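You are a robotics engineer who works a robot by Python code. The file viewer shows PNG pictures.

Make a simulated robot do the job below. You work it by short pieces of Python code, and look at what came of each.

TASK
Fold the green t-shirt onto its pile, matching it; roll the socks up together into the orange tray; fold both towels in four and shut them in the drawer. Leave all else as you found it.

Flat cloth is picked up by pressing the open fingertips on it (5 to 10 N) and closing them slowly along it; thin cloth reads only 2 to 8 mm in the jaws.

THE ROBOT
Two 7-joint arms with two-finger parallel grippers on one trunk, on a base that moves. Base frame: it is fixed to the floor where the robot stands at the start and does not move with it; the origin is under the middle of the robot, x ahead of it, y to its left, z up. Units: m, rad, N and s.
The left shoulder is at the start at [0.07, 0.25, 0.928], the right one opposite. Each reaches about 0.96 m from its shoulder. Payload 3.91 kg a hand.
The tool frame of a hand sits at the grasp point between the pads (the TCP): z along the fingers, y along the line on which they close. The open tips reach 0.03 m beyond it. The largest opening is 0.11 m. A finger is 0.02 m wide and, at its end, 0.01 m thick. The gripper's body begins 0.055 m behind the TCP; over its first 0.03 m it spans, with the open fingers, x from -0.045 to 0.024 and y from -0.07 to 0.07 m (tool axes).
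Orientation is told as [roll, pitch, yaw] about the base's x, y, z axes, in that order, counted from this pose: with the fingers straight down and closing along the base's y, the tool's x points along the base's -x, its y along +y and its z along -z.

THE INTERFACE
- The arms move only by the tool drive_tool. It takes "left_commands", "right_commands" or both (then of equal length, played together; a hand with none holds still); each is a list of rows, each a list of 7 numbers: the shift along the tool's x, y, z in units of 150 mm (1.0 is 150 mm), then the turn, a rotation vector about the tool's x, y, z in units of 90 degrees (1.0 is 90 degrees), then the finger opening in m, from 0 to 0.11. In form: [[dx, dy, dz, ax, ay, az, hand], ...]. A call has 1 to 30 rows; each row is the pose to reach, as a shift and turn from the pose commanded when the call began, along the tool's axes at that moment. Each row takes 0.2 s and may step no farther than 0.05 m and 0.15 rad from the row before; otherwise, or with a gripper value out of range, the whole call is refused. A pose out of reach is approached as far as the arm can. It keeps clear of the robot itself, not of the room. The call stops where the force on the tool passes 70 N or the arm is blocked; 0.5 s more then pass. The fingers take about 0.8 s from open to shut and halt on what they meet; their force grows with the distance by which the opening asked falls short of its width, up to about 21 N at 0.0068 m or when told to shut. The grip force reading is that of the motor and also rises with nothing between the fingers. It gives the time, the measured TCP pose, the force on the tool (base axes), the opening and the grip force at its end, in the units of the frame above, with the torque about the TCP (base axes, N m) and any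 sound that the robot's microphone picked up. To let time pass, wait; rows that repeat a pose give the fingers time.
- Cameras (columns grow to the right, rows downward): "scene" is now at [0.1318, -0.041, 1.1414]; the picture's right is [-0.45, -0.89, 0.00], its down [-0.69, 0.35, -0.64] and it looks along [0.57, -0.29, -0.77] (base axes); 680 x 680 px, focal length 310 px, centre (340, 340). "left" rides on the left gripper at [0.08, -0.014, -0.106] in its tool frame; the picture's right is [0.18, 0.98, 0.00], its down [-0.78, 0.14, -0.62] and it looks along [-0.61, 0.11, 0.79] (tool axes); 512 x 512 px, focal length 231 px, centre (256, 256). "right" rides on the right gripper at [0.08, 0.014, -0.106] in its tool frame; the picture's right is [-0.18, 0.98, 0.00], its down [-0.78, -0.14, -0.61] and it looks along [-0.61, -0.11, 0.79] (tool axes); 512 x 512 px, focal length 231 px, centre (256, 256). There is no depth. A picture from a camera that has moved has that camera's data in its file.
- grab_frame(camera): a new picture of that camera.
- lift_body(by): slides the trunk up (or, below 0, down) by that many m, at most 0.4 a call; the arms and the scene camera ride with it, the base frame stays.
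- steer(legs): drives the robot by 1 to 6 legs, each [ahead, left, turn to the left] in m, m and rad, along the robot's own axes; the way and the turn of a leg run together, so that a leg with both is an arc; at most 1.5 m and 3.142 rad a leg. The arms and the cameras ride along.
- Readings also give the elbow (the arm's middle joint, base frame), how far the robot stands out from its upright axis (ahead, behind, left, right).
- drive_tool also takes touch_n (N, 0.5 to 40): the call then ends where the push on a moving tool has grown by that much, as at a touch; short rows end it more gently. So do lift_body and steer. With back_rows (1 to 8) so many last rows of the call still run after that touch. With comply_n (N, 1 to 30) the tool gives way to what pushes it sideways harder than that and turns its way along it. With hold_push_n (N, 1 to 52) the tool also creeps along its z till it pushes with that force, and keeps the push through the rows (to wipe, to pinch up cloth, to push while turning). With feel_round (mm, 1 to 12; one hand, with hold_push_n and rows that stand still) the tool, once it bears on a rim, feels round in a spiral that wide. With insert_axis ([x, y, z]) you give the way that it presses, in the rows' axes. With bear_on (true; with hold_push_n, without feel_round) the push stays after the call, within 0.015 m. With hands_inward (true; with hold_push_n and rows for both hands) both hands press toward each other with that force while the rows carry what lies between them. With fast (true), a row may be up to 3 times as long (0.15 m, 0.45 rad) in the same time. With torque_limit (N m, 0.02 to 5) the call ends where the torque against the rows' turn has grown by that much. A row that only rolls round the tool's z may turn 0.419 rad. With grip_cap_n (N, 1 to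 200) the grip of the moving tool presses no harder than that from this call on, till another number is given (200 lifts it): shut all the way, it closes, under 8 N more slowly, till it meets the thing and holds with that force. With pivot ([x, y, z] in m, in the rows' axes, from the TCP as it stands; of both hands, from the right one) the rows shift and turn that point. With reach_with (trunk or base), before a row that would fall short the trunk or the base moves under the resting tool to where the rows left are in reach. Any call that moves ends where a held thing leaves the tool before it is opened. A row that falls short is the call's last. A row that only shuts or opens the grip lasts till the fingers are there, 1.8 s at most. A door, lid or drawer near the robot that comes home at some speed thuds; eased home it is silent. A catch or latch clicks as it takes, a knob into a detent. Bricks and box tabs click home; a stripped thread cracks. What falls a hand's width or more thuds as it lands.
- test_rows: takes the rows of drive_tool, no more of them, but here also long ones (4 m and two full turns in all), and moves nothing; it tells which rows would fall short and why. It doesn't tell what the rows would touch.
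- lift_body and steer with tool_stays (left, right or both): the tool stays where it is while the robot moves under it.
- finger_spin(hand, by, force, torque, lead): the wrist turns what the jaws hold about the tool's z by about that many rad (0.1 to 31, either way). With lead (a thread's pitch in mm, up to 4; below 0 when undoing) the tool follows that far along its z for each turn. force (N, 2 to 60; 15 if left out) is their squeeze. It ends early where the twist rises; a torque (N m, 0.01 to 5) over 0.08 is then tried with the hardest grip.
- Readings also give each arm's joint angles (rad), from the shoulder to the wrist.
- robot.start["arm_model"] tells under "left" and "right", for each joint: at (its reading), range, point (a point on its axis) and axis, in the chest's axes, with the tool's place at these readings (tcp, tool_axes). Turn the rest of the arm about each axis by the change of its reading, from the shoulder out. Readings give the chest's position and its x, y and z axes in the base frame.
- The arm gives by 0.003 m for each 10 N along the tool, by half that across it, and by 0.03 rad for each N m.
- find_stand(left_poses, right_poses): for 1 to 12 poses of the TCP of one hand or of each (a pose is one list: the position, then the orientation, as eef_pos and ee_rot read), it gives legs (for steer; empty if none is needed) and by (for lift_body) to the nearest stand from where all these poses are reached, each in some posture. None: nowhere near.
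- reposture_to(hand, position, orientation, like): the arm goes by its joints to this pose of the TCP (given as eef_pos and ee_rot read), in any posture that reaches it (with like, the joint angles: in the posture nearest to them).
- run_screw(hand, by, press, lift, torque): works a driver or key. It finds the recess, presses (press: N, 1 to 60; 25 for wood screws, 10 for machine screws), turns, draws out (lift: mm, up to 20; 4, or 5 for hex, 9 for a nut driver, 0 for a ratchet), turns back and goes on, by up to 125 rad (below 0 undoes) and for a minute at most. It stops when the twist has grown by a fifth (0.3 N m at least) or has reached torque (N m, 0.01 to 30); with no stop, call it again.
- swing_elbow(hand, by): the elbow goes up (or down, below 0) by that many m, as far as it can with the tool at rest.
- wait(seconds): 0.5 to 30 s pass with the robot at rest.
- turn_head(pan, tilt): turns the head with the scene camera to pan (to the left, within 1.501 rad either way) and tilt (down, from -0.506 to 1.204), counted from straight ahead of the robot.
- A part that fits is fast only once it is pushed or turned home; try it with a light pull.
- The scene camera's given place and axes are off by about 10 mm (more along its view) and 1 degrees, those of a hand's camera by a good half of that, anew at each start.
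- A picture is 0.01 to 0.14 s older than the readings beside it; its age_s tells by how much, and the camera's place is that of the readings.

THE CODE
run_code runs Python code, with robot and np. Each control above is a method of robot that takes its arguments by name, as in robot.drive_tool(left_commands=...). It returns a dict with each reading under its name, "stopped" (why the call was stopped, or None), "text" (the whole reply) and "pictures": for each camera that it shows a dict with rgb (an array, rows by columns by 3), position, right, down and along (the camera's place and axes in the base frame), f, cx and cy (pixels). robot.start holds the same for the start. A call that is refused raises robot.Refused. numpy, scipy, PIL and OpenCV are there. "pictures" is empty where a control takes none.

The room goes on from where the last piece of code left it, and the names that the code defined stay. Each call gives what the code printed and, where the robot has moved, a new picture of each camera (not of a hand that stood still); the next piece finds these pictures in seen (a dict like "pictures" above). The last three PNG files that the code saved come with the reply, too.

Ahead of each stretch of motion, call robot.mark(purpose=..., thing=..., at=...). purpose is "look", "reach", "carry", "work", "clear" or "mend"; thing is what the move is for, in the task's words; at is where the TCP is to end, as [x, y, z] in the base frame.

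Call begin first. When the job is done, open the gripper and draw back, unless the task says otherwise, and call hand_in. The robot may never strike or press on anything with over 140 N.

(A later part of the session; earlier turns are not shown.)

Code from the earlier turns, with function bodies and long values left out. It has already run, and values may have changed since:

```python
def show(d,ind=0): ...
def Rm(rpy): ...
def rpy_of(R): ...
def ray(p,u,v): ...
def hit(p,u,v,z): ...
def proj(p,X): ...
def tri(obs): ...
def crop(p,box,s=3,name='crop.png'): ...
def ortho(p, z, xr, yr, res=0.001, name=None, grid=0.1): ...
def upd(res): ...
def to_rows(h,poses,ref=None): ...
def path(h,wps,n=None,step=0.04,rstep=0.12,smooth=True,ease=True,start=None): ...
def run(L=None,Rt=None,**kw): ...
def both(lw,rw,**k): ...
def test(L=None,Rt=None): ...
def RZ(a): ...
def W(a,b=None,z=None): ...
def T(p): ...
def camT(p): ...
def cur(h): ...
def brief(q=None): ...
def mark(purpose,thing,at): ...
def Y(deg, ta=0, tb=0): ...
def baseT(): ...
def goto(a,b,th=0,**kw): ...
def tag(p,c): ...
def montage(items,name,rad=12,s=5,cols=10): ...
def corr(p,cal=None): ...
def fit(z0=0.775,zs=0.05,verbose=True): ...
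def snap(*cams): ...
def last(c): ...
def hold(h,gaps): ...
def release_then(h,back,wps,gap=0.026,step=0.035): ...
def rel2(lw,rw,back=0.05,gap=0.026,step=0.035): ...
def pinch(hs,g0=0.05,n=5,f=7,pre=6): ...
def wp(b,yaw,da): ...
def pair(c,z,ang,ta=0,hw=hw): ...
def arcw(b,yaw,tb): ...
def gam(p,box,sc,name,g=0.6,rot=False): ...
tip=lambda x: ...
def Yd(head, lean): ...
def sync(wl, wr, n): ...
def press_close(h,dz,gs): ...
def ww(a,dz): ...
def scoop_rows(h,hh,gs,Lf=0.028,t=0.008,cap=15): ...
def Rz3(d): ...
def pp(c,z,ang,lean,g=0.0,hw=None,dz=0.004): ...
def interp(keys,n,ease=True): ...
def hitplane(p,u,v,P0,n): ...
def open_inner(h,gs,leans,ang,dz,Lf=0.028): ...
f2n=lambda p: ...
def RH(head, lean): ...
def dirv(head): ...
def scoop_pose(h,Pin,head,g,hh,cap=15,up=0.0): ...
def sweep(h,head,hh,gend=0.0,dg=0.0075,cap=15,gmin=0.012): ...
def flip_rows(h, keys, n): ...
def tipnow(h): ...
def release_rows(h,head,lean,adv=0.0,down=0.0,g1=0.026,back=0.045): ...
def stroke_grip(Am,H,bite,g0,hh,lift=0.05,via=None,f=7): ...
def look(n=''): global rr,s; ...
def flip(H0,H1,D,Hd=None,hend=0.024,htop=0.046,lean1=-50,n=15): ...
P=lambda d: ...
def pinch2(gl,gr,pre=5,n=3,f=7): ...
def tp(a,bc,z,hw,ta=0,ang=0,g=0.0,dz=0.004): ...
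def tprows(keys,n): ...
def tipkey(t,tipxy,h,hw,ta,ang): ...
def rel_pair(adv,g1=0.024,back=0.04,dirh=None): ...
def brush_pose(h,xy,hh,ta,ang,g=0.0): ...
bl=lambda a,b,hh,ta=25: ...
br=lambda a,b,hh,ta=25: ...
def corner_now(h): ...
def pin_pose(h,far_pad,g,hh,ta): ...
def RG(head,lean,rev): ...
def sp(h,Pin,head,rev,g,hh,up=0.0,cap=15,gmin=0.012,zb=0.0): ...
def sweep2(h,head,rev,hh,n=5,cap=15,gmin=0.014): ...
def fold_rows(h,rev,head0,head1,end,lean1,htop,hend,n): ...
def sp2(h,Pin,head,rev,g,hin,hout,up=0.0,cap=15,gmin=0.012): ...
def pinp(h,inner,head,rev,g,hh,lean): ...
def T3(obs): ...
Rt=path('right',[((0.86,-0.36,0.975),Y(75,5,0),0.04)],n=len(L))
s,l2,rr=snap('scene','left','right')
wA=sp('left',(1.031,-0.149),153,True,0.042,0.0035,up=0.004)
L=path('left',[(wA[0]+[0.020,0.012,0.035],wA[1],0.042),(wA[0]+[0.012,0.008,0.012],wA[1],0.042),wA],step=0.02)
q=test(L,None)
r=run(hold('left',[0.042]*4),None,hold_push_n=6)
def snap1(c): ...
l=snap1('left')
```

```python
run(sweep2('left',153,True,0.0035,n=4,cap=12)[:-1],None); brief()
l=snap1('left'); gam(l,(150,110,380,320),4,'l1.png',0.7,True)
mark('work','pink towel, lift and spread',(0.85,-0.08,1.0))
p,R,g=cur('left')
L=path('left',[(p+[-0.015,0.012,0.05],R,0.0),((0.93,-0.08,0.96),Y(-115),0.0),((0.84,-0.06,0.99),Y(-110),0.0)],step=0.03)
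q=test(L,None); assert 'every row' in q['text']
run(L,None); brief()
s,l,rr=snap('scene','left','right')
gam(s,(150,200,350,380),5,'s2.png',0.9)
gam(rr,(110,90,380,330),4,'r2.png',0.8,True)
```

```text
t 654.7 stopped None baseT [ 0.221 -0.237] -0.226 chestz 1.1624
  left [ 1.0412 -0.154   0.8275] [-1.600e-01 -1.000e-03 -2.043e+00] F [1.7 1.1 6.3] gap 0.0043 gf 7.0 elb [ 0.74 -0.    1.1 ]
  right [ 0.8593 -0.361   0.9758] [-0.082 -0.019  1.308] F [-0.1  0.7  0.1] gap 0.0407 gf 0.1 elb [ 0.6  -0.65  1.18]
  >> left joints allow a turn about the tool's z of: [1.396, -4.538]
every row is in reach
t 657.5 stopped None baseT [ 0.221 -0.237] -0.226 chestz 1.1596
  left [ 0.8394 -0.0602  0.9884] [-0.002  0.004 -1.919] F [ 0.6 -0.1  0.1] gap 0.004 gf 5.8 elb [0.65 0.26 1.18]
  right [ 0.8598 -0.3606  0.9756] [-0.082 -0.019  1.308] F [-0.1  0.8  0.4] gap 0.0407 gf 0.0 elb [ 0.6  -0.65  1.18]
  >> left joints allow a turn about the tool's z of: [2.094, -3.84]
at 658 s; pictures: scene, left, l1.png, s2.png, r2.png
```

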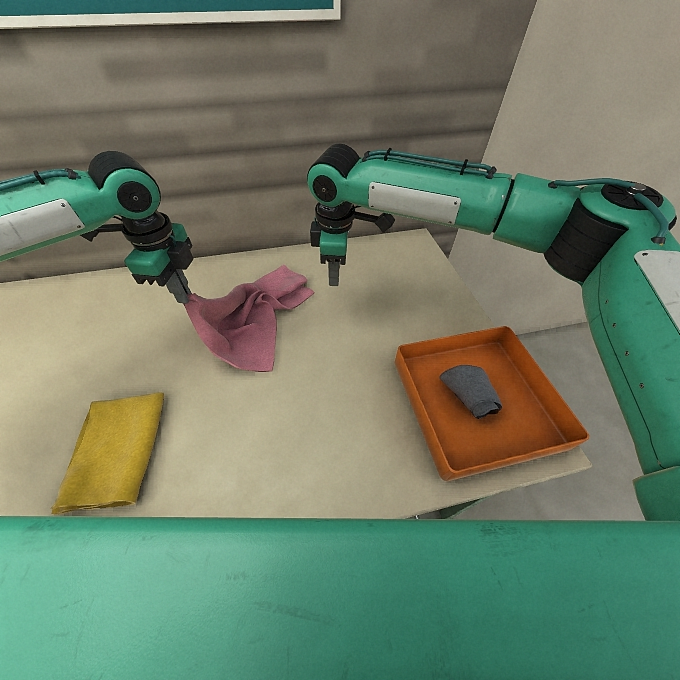

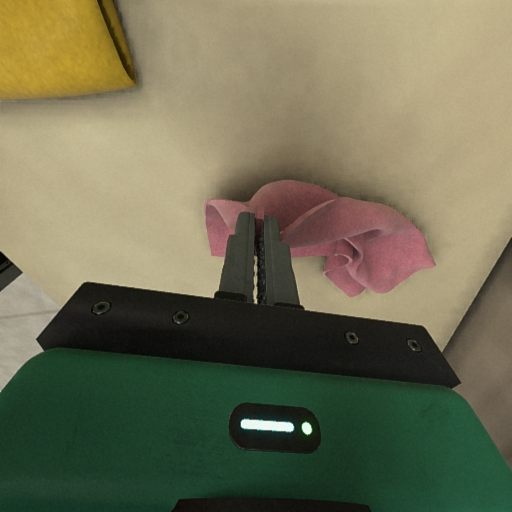

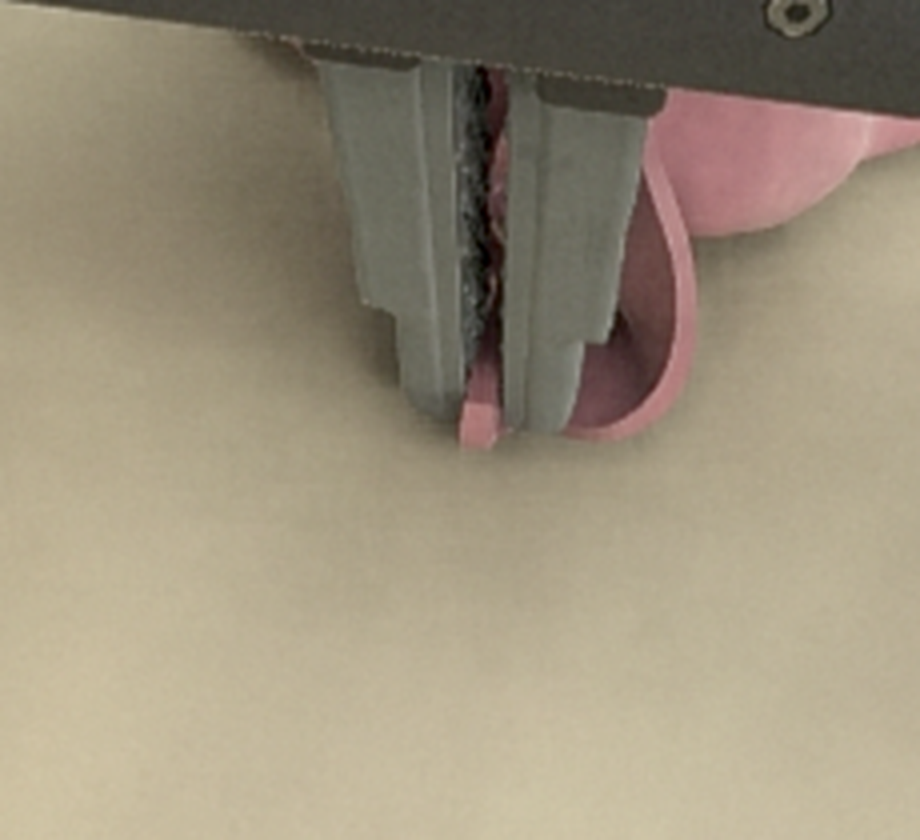

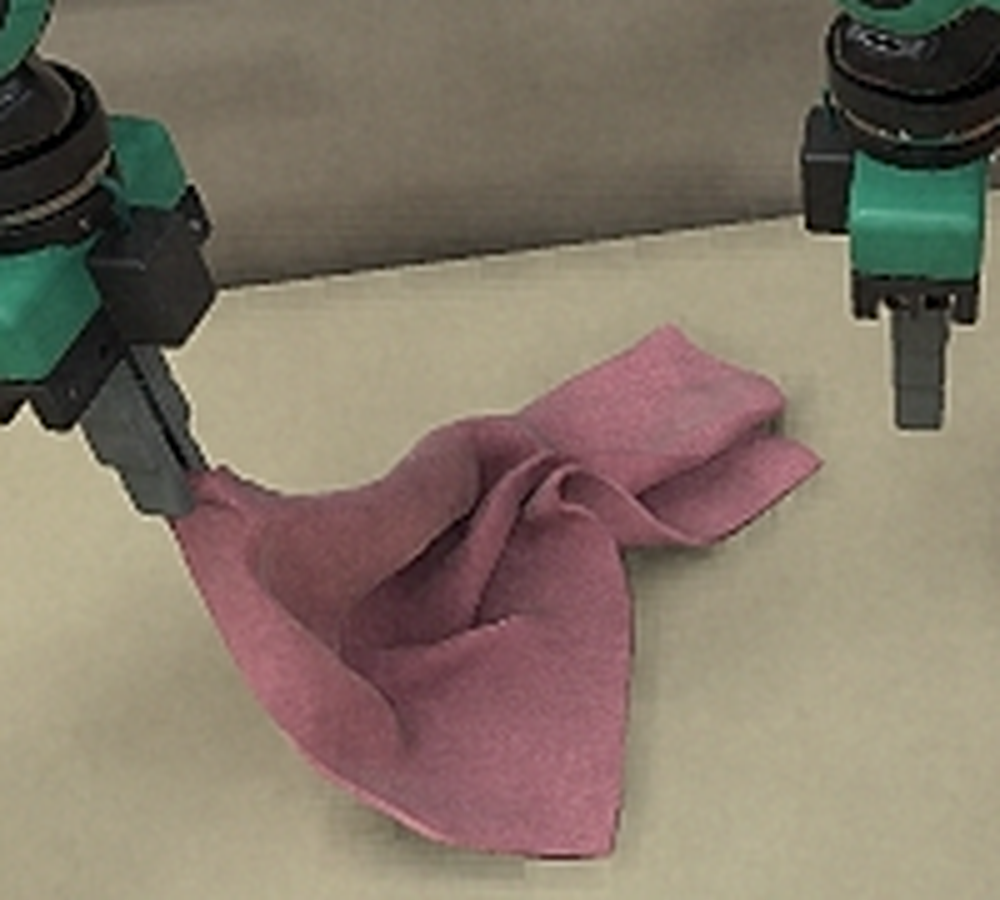

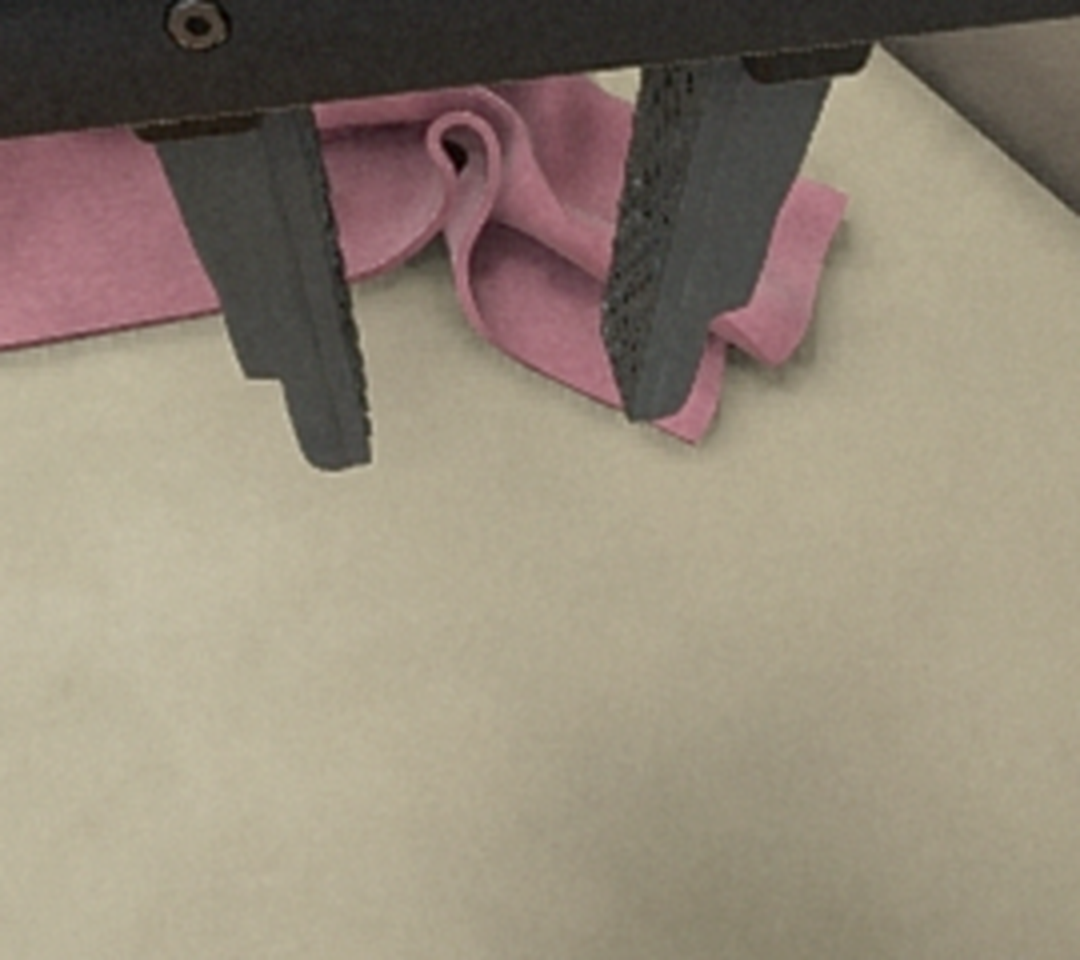

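```python
B=hit(s,150+612/5,200+855/5,0.803); B1=hit(s,150+450/5,200+845/5,0.803); B2=hit(s,150+633/5,200+620/5,0.803)
print(B,B1,B2)
print('hem to A heading',np.degrees(np.arctan2(*(B1-B)[[1,0]])),'other',np.degrees(np.arctan2(*(B2-B)[[1,0]])))
print(T3([(s,150+612/5,200+855/5),(l,211.5,255.5)]))
print('C',hit(s,150+822/5,200+460/5,0.805),'D',hit(s,150+668/5,200+325/5,0.805))
pts=[np.array(B),np.array(B1)]
print(np.linalg.norm(cur('left')[0]-[0,0,0.028]-B))
ortho(s,0.804,(0.65,1.12),(-0.4,0.05),0.0005,'o.png',0.05)
```

```text
[ 0.74197348 -0.19374657  0.803     ] [ 0.76262658 -0.12328139  0.803     ] [ 0.87884341 -0.21574126  0.803     ]
hem to A heading 73.66432503729203 other -9.129253049759264
(array([ 0.7439, -0.1948,  0.802 ]), [array([ 0.5, -0.6]), array([-0.7, -0.7])])
C [ 0.97094481 -0.32734617  0.805     ] D [ 1.10335592 -0.25741108  0.805     ]
0.22828272251774515
at 658 s; pictures: o.png
```

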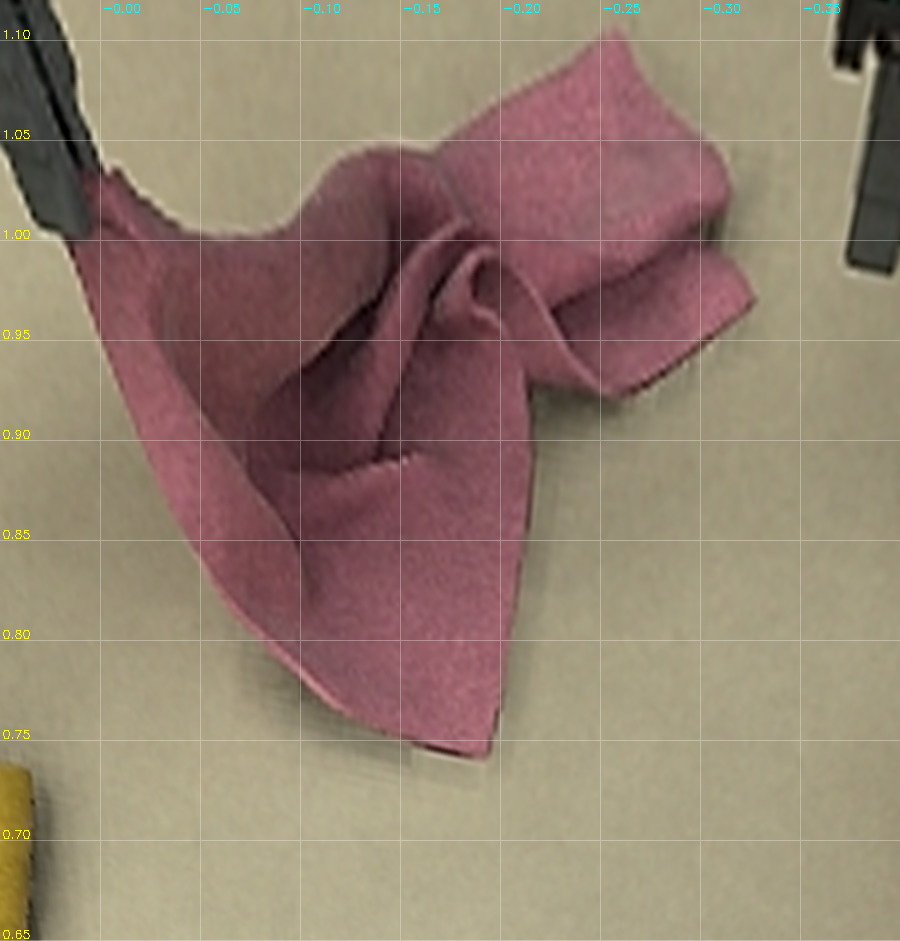

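```python
mark('reach','pink towel, right corner',(0.76,-0.178,0.833))
wB=sp('right',(0.7795,-0.1795),-9,True,0.046,0.0035,up=0.035)
Rt=path('right',[((0.79,-0.27,0.92),Y(80),0.046),wB],step=0.03)
L=path('left',[((0.828,-0.008,0.925),Y(-55),0.0)],n=len(Rt))
q=test(L,Rt); assert 'every row' in q['text']
run(L,Rt); brief()
s,l,rr=snap('scene','left','right')
ortho(rr,0.803,(0.68,0.86),(-0.26,-0.08),0.0003,'or.png',0.02)
```

```text
every row is in reach
t 660.4 stopped None baseT [ 0.221 -0.237] -0.226 chestz 1.1645
  left [ 0.8279 -0.008   0.9244] [ 0.002  0.005 -0.96 ] F [ 0.8 -0.1 -0.2] gap 0.004 gf 6.2 elb [0.61 0.29 1.16]
  right [ 0.7551 -0.1752  0.8657] [-0.068 -0.002  1.418] F [-0.1  0.2  0.6] gap 0.0446 gf 0.0 elb [ 0.63 -0.53  1.12]
  >> left joints allow a turn about the tool's z of: [2.967, -2.967]
  >> right joints allow a turn about the tool's z of: [3.142, -2.793]
at 660 s; pictures: scene, right, left, or.png
```

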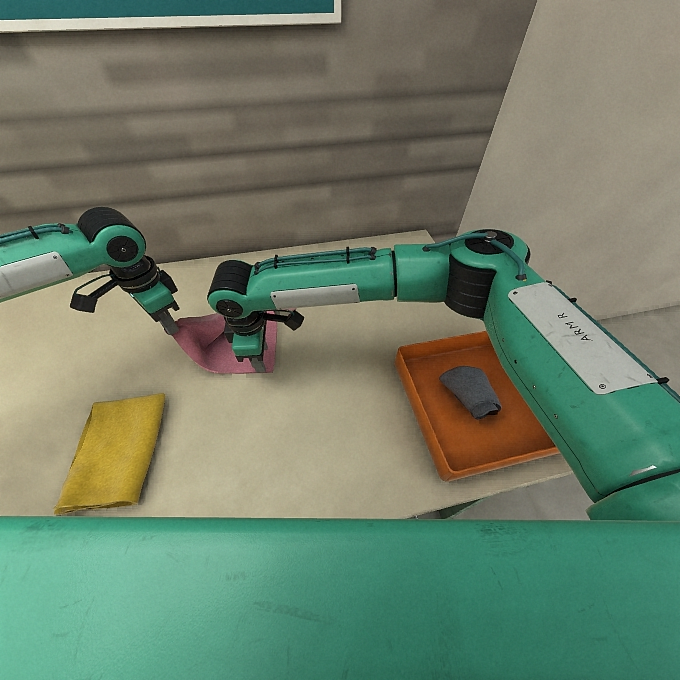

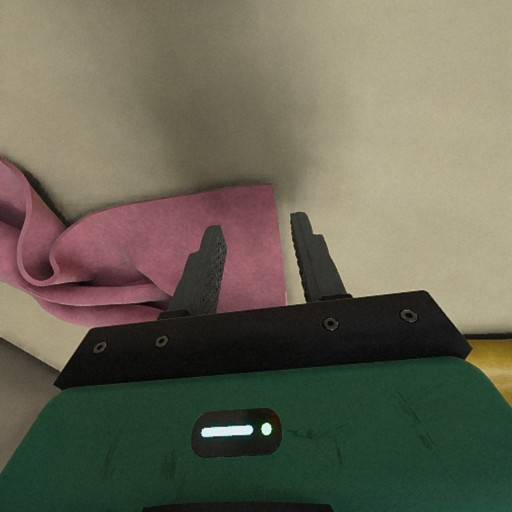

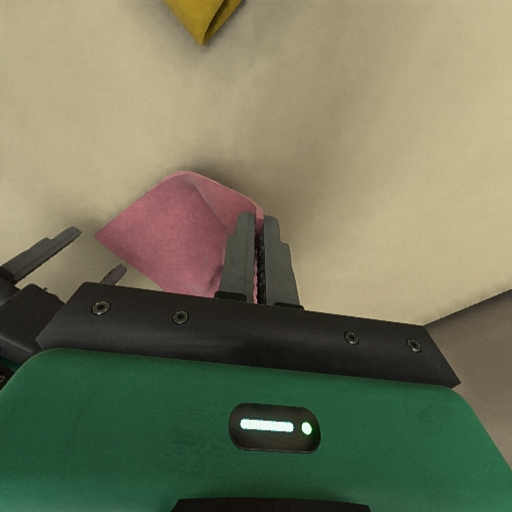

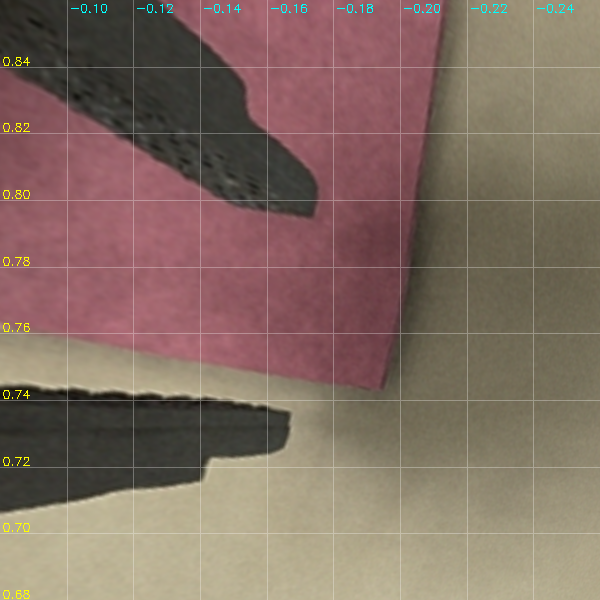

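```python
wB=sp('right',(0.7765,-0.183),-9,True,0.044,0.0035,up=0.003)
run(None,path('right',[wB],step=0.02))
r=run(None,hold('right',[0.044]*4),hold_push_n=6); brief(); print(r['right_ft_torque'])
run(None,sweep2('right',-9,True,0.0035,n=4,cap=14)[:-1]); brief()
rr=snap1('right'); gam(rr,(170,130,350,310),5,'r2.png',0.7,True)
```

```text
t 662.6 stopped None baseT [ 0.221 -0.237] -0.226 chestz 1.1646
  left [ 0.8287 -0.0073  0.9242] [ 0.002  0.005 -0.96 ] F [ 1.1 -0.1 -0.2] gap 0.004 gf 6.2 elb [0.61 0.29 1.16]
  right [ 0.7531 -0.1798  0.8311] [-0.066 -0.002  1.41 ] F [-0.5  1.   6.1] gap 0.0446 gf 0.5 elb [ 0.63 -0.53  1.1 ]
  >> right joints allow a turn about the tool's z of: [3.491, -2.793]
[-0.14, -0.02, -0.03]
t 668.9 stopped None baseT [ 0.221 -0.237] -0.226 chestz 1.1643
  left [ 0.8281 -0.0074  0.9244] [ 0.002  0.004 -0.96 ] F [ 0.9 -0.4  0. ] gap 0.004 gf 5.8 elb [0.61 0.29 1.16]
  right [ 0.7655 -0.1819  0.831 ] [-0.159  0.     1.413] F [-1.1  0.6  5.1] gap 0.0072 gf 7.1 elb [ 0.63 -0.52  1.1 ]
  >> right joints allow a turn about the tool's z of: [3.491, -2.967]
at 669 s; pictures: scene, right, r2.png
```

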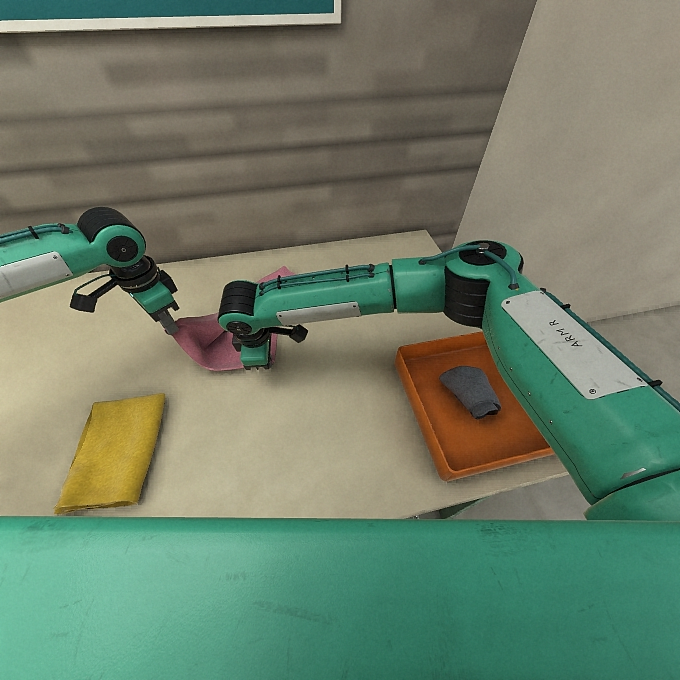

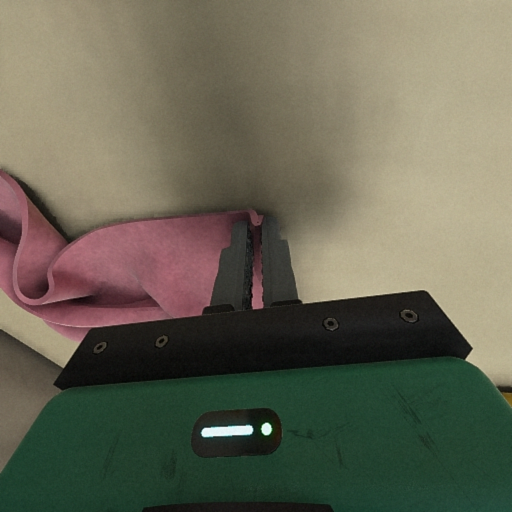

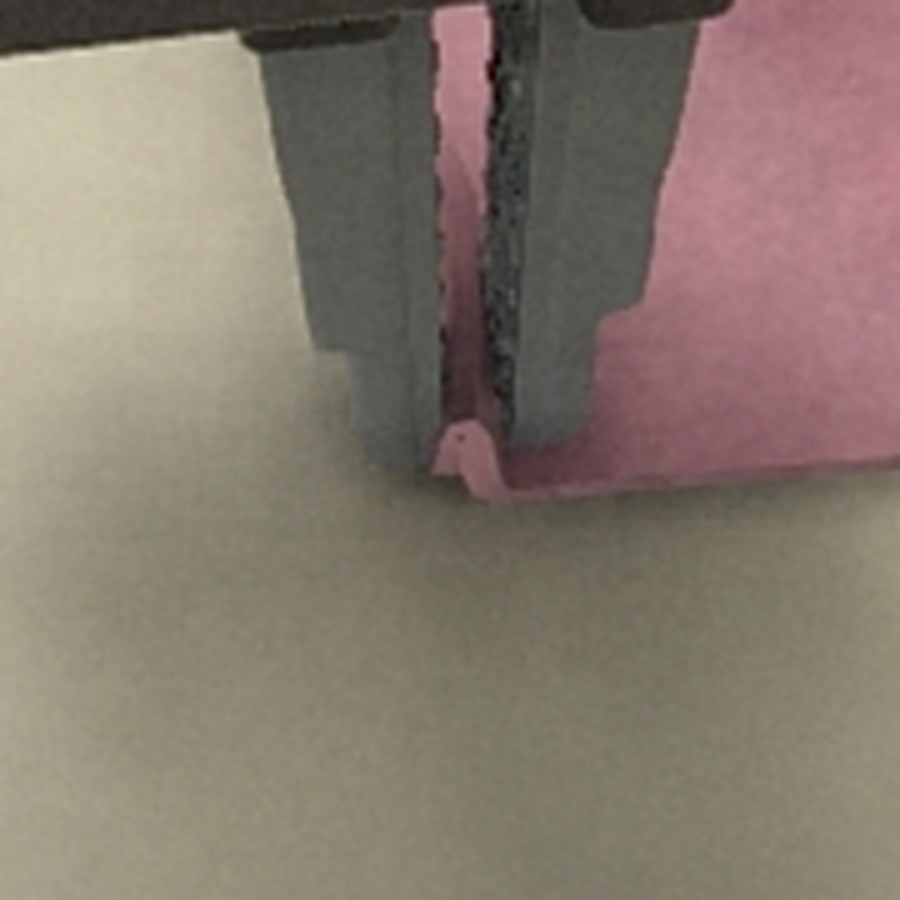

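```python
mark('work','pink towel, lift and spread',(0.70,-0.27,1.25))
def pk(c,z,hw,ang,ta=0):
    u=np.array([-np.sin(np.radians(ang)),np.cos(np.radians(ang))]); Q=Rz3(ang)
    return (np.r_[np.array(c)+hw*u,z],Q@Y(0,ta,0),0.0),(np.r_[np.array(c)-hw*u,z+0.004],Q@Y(90,ta,0),0.0)
w2=pk((0.79,-0.15),1.06,0.105,-15); w3=pk((0.73,-0.23),1.25,0.108,-13)
wl=[((0.825,-0.015,0.955),Y(-45),0.0),w2[0],w3[0]]
wr=[((0.768,-0.195,0.90),Y(80,3,0),0.0),w2[1],w3[1]]
L,Rt=sync(wl,wr,17)
q=test(L,Rt); assert 'every row' in q['text']
run(L,Rt); brief()
s,l,rr=snap('scene','left','right')
```

```text
every row is in reach
t 673.5 stopped None baseT [ 0.221 -0.237] -0.226 chestz 1.162
  left [ 0.7537 -0.1238  1.2503] [-0.002  0.002 -0.226] F [ 1.1  0.  -0.3] gap 0.0036 gf 5.0 elb [0.63 0.21 1.34]
  right [ 0.7046 -0.3351  1.2522] [-0.002  0.002  1.34 ] F [-0.4  0.5 -0.2] gap 0.0058 gf 3.9 elb [ 0.54 -0.66  1.36]
  >> left joints allow a turn about the tool's z of: [4.014, -2.269]
  >> right joints allow a turn about the tool's z of: [3.665, -2.793]
at 674 s; pictures: scene, right, left
```

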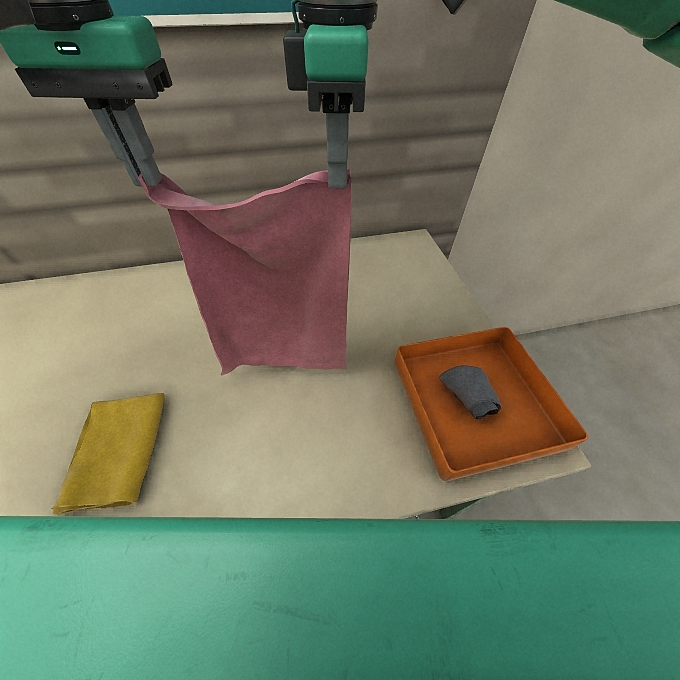

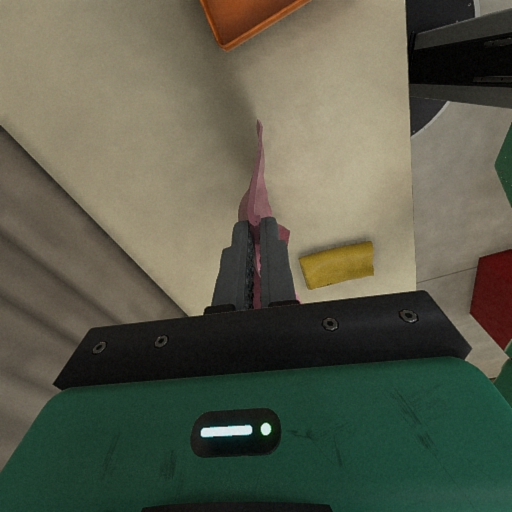

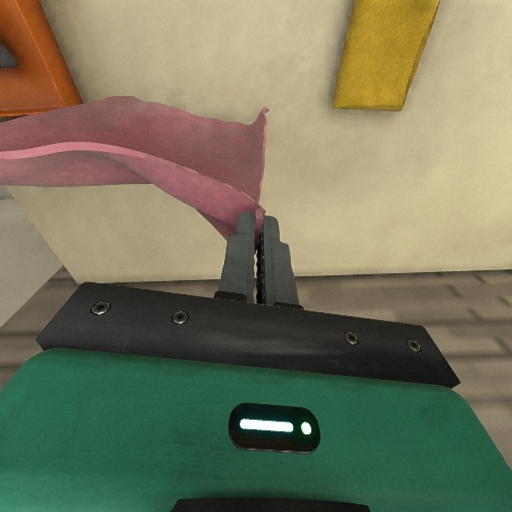

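```python
brief()
import inspect
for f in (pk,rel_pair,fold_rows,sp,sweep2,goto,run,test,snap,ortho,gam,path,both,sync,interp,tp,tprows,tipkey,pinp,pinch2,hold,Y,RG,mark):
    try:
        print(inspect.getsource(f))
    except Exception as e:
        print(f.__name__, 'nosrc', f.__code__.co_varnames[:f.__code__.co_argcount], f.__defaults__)
```

```text
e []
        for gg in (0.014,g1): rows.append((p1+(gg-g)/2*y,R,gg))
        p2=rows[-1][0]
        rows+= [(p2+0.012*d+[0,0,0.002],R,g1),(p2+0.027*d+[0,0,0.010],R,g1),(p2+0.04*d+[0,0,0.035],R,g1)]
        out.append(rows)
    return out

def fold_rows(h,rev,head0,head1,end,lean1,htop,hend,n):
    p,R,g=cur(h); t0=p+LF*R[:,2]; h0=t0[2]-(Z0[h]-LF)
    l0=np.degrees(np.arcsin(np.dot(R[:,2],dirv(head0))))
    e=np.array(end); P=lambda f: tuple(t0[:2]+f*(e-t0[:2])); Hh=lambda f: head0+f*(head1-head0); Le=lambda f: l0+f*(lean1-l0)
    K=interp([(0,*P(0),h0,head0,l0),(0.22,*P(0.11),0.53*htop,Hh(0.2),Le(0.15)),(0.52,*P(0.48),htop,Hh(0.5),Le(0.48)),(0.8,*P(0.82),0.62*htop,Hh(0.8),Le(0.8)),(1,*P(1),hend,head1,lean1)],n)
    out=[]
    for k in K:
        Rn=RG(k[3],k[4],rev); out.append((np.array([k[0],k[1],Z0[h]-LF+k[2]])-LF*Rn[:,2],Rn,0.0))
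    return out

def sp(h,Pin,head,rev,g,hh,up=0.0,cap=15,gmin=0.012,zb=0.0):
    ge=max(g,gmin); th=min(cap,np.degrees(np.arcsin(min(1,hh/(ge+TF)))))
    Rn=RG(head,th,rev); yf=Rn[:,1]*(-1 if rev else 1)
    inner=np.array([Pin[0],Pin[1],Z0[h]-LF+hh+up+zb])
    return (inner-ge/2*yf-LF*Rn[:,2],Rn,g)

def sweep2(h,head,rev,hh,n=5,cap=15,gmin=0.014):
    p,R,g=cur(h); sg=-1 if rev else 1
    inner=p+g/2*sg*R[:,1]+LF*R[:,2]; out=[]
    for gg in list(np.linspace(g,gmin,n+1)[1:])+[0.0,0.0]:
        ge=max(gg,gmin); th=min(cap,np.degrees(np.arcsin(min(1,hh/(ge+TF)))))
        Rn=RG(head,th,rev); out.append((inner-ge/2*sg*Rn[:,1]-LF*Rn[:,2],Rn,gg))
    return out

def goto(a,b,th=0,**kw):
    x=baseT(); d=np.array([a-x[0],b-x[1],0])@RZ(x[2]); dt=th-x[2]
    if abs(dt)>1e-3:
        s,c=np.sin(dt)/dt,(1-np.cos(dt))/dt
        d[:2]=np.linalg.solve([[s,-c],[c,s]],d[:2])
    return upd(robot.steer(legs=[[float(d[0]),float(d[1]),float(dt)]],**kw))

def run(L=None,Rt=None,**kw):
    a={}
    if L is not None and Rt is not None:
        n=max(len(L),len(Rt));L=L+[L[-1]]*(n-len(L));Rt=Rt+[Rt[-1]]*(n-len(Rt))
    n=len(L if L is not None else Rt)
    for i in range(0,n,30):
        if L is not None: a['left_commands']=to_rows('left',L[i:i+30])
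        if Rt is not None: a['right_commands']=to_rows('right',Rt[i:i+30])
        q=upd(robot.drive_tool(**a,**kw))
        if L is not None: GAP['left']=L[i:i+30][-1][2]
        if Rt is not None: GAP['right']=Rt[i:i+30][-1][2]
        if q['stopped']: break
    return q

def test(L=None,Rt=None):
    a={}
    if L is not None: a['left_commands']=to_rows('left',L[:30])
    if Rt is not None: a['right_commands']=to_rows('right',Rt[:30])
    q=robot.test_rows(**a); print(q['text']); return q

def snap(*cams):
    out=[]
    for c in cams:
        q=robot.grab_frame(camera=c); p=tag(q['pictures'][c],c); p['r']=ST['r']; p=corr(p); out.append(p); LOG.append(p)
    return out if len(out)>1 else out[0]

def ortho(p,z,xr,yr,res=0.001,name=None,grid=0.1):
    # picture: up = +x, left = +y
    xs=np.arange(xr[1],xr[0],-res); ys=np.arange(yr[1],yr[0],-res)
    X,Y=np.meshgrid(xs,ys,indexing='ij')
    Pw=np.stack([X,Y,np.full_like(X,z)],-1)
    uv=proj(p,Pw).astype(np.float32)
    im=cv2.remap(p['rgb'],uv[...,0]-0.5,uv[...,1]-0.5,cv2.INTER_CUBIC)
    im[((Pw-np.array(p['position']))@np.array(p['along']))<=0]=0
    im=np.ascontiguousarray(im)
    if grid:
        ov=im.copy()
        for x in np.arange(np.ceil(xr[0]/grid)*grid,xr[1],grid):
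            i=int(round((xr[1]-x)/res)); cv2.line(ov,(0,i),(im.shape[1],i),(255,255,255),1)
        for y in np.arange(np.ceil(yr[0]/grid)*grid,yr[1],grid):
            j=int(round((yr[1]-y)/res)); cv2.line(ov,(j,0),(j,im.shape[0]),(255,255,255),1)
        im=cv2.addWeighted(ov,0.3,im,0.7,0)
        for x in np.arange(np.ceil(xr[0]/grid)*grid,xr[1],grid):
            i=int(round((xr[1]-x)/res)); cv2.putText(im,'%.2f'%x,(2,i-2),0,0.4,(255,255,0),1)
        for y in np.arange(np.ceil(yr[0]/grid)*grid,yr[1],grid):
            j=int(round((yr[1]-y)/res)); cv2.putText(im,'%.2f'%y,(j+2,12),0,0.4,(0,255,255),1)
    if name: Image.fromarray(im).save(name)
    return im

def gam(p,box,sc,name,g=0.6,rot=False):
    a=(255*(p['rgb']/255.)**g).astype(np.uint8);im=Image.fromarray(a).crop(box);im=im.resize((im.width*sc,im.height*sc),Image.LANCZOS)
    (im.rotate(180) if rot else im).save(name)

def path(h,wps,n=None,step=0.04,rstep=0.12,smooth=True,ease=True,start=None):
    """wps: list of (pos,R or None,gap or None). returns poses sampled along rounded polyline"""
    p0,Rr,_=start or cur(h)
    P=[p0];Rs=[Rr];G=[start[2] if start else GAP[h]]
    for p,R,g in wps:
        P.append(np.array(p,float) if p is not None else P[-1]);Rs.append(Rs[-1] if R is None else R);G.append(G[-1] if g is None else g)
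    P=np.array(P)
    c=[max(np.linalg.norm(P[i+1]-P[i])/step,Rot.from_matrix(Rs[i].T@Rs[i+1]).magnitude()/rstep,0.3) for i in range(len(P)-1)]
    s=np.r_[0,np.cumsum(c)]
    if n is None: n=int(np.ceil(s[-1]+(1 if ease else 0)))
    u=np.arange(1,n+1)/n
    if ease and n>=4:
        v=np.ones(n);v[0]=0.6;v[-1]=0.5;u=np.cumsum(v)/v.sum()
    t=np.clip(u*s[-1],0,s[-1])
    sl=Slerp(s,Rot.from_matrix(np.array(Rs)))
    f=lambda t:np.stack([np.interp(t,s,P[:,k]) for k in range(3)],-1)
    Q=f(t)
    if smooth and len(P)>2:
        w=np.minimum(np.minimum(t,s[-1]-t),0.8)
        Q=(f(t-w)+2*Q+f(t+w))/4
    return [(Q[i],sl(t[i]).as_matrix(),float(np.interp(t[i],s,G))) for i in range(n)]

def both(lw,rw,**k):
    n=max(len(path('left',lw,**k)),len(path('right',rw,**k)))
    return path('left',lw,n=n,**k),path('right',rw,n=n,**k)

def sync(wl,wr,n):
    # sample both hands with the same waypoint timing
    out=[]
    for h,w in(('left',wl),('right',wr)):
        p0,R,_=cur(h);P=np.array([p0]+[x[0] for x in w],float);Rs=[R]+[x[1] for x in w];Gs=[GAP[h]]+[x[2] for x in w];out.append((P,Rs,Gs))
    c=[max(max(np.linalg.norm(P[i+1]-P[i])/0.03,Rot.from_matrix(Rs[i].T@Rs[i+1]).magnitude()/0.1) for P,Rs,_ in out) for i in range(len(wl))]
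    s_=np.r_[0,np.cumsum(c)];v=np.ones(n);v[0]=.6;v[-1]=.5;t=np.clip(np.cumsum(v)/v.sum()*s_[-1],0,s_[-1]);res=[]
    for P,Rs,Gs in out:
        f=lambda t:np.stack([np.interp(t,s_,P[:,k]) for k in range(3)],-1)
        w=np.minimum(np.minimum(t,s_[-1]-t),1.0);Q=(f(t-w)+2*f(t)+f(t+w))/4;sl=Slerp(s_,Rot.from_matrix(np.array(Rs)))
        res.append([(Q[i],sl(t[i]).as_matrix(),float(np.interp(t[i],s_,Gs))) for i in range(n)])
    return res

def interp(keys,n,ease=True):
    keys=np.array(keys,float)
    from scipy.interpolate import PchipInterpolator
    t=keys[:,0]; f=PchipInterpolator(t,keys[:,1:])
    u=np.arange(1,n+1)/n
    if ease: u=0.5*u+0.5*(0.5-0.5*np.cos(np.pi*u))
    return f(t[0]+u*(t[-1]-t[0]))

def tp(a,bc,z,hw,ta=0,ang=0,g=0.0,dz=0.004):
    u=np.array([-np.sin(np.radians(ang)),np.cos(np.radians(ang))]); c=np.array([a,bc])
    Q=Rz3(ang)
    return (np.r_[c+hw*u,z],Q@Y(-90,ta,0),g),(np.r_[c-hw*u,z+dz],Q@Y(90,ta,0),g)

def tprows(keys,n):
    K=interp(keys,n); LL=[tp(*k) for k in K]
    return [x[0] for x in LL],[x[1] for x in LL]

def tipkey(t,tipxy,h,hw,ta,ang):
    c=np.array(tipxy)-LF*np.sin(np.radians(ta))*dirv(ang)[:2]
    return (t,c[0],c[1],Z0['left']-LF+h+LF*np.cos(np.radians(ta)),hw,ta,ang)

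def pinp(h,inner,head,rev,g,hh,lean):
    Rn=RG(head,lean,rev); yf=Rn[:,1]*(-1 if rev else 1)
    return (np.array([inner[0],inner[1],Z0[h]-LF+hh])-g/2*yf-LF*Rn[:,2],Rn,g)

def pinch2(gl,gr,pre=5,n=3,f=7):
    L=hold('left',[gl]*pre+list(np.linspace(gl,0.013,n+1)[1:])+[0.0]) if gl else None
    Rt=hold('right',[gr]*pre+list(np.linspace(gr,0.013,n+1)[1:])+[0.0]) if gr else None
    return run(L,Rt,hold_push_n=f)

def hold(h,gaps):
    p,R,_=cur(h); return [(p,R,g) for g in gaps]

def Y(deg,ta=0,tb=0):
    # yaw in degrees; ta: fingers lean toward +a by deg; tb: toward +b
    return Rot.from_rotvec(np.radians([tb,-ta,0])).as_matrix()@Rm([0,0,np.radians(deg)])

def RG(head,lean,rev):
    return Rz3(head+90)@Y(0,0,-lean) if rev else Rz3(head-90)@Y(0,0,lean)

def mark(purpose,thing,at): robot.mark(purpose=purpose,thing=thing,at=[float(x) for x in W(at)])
at 674 s; pictures: none, as the robot has not moved
```

```python
print(cur('left'),cur('right'),baseT())
s,l,r=snap('scene','left','right')
gam(s,(0,0,680,680),1,'s.png',0.8);gam(l,(0,0,512,512),1,'l.png',0.8);gam(r,(0,0,512,512),1,'r.png',0.8)
```

```text
(array([ 0.75372629, -0.12381974,  1.2503    ]), array([[-0.97456856,  0.2240767 , -0.0023973 ],
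       [ 0.2240806 ,  0.97456946, -0.00150098],
       [ 0.002     , -0.00199999, -0.999996  ]]), 0.0036) (array([ 0.70457096, -0.33507874,  1.2522    ]), array([[-0.22875235, -0.97348351,  0.00148946],
       [-0.97348259,  0.22874846, -0.00240447],
       [ 0.002     , -0.00199999, -0.999996  ]]), 0.0058) [ 0.22137763 -0.23658562 -0.226     ]
at 678 s; pictures: s.png, l.png, r.png
```

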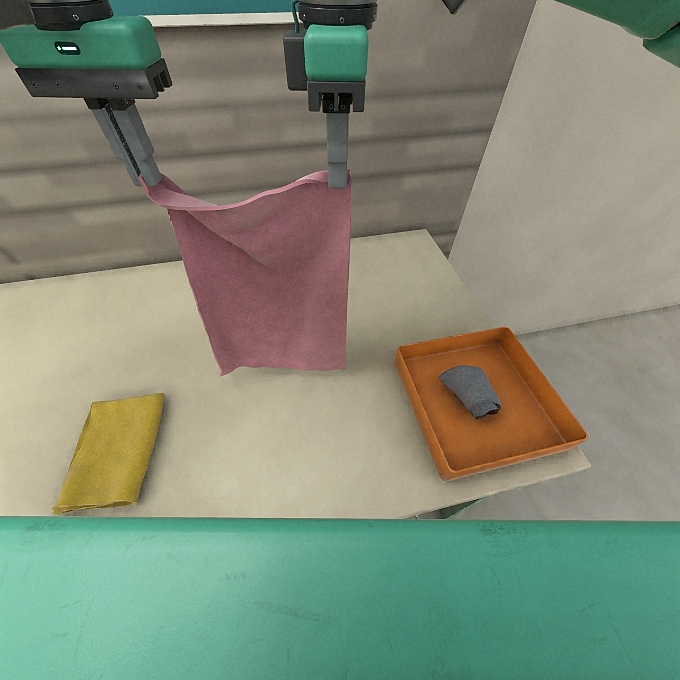

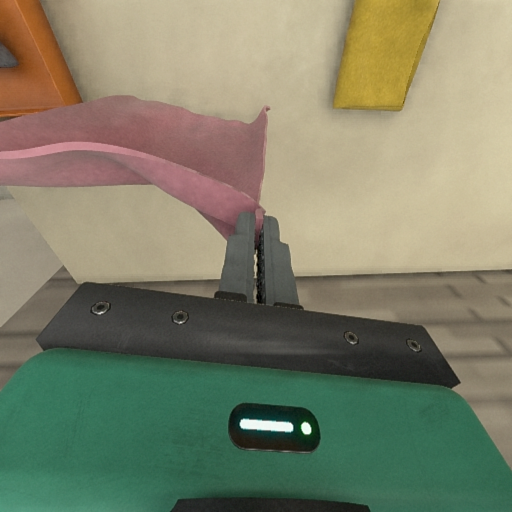

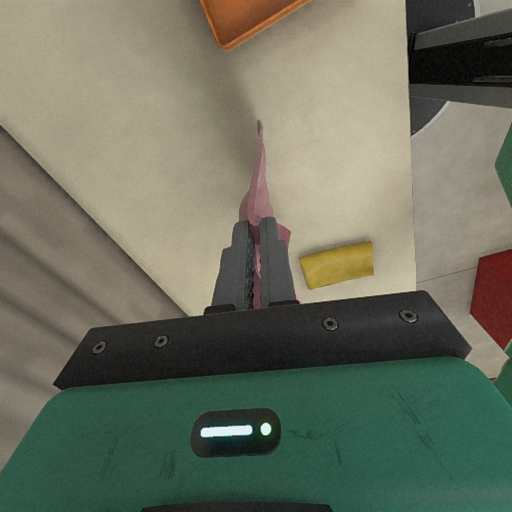

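```python
print(tri([(s,221,375),(l,267,107)]))
print(tri([(s,346,369),(r,260,121)]))
gam(s,(120,140,400,400),3,'s.png',0.7);gam(l,(100,80,340,280),4,'l.png',0.7);gam(r,(190,100,330,280),5,'r.png',0.7)
```

```text
(array([ 0.71900521, -0.10005144,  0.8592279 ]), [array([ 0.9, -0.5]), array([ 1. , -0.5])])
(array([ 0.69356943, -0.34973124,  0.83636942]), [array([-0.6, -0.2]), array([ 0. , -0.8])])
at 678 s; pictures: s.png, l.png, r.png
```

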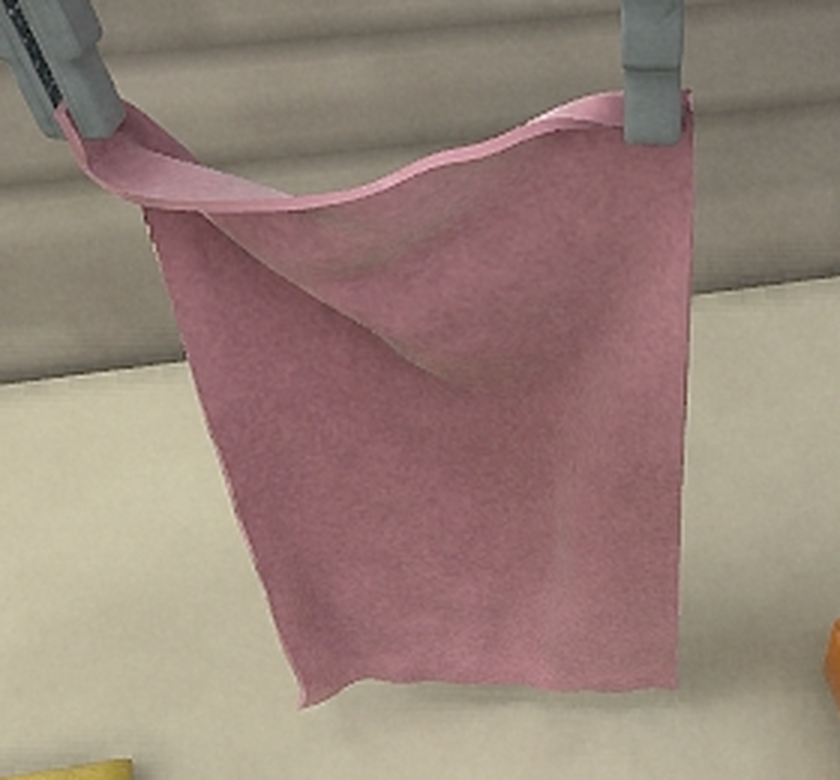

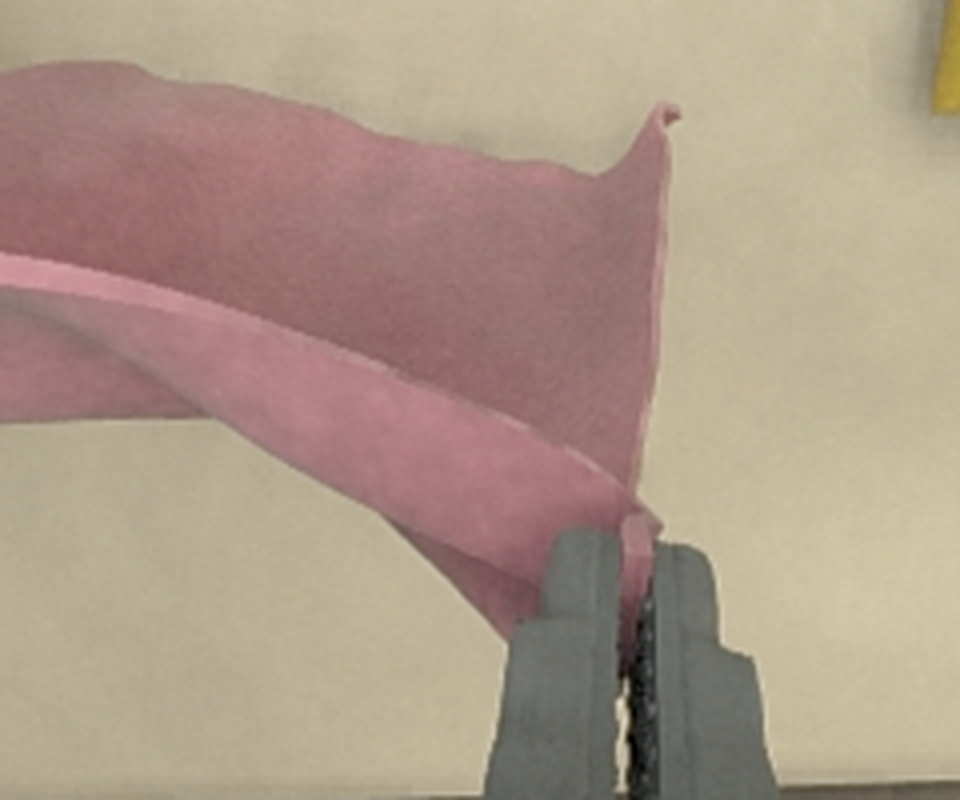

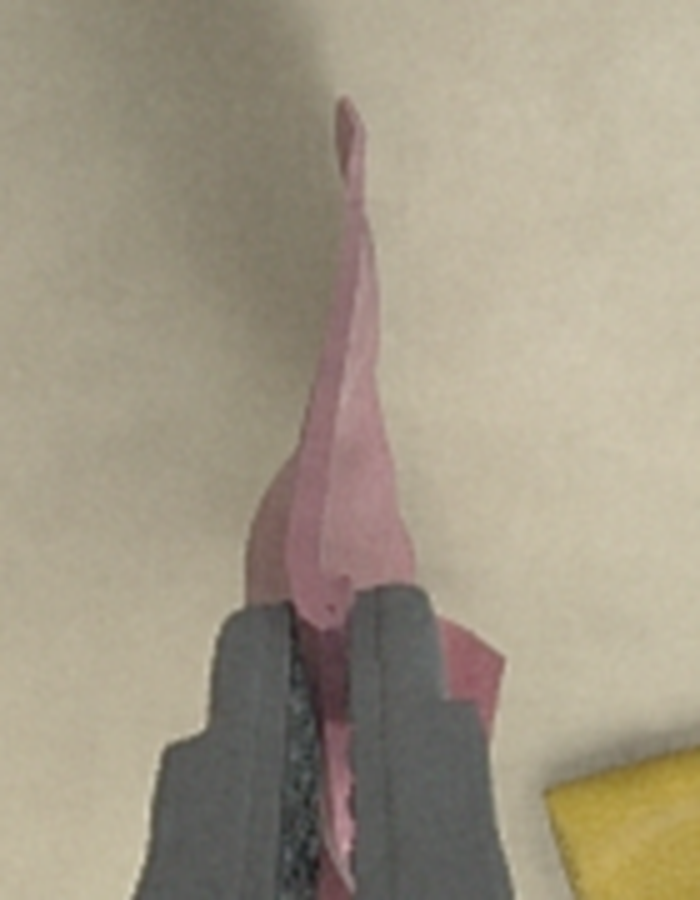

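```python
mark('carry','pink towel',(0.62,-0.06,1.25))
q=goto(0.135,-0.285,0); brief()
pl,pr=cur('left')[0],cur('right')[0]; c0=(pl+pr)[:2]/2; print(c0,np.linalg.norm(pl-pr), np.degrees(np.arctan2(-(pl-pr)[0],(pl-pr)[1])))
ang0=np.degrees(np.arctan2(-(pl-pr)[0],(pl-pr)[1]))
K=interp([(0,c0[0],c0[1],pl[2],0.1085,ang0,0),(0.22,0.555,-0.19,1.228,0.112,0,0),(0.36,0.575,-0.19,1.18,0.112,0,0),(0.62,0.69,-0.19,1.09,0.112,0,0),(1,0.885,-0.19,1.015,0.113,0,0)],24)
PP=[pk(k[:2],k[2],k[3],k[4],k[5]) for k in K]
L=[x[0] for x in PP];Rt=[x[1] for x in PP]
q=test(L,Rt)
s=snap('scene');gam(s,(0,0,680,680),1,'s.png',0.8)
```

```text
t 679.4 stopped None baseT [ 0.13  -0.282] 0.004 chestz 1.162
  left [ 0.628  -0.0563  1.2498] [-0.002  0.002 -0.001] F [ 1.3  0.  -0.4] gap 0.0036 gf 5.8 elb [0.44 0.24 1.34]
  right [ 0.6265 -0.2726  1.2515] [-0.002  0.002  1.574] F [-0.1  0.3 -0.2] gap 0.0058 gf 3.3 elb [ 0.54 -0.63  1.35]
[ 0.62724358 -0.16443875] 0.21628659227978048 -0.3916491128355736
every row is in reach
at 680 s; pictures: scene, right, left, s.png
```

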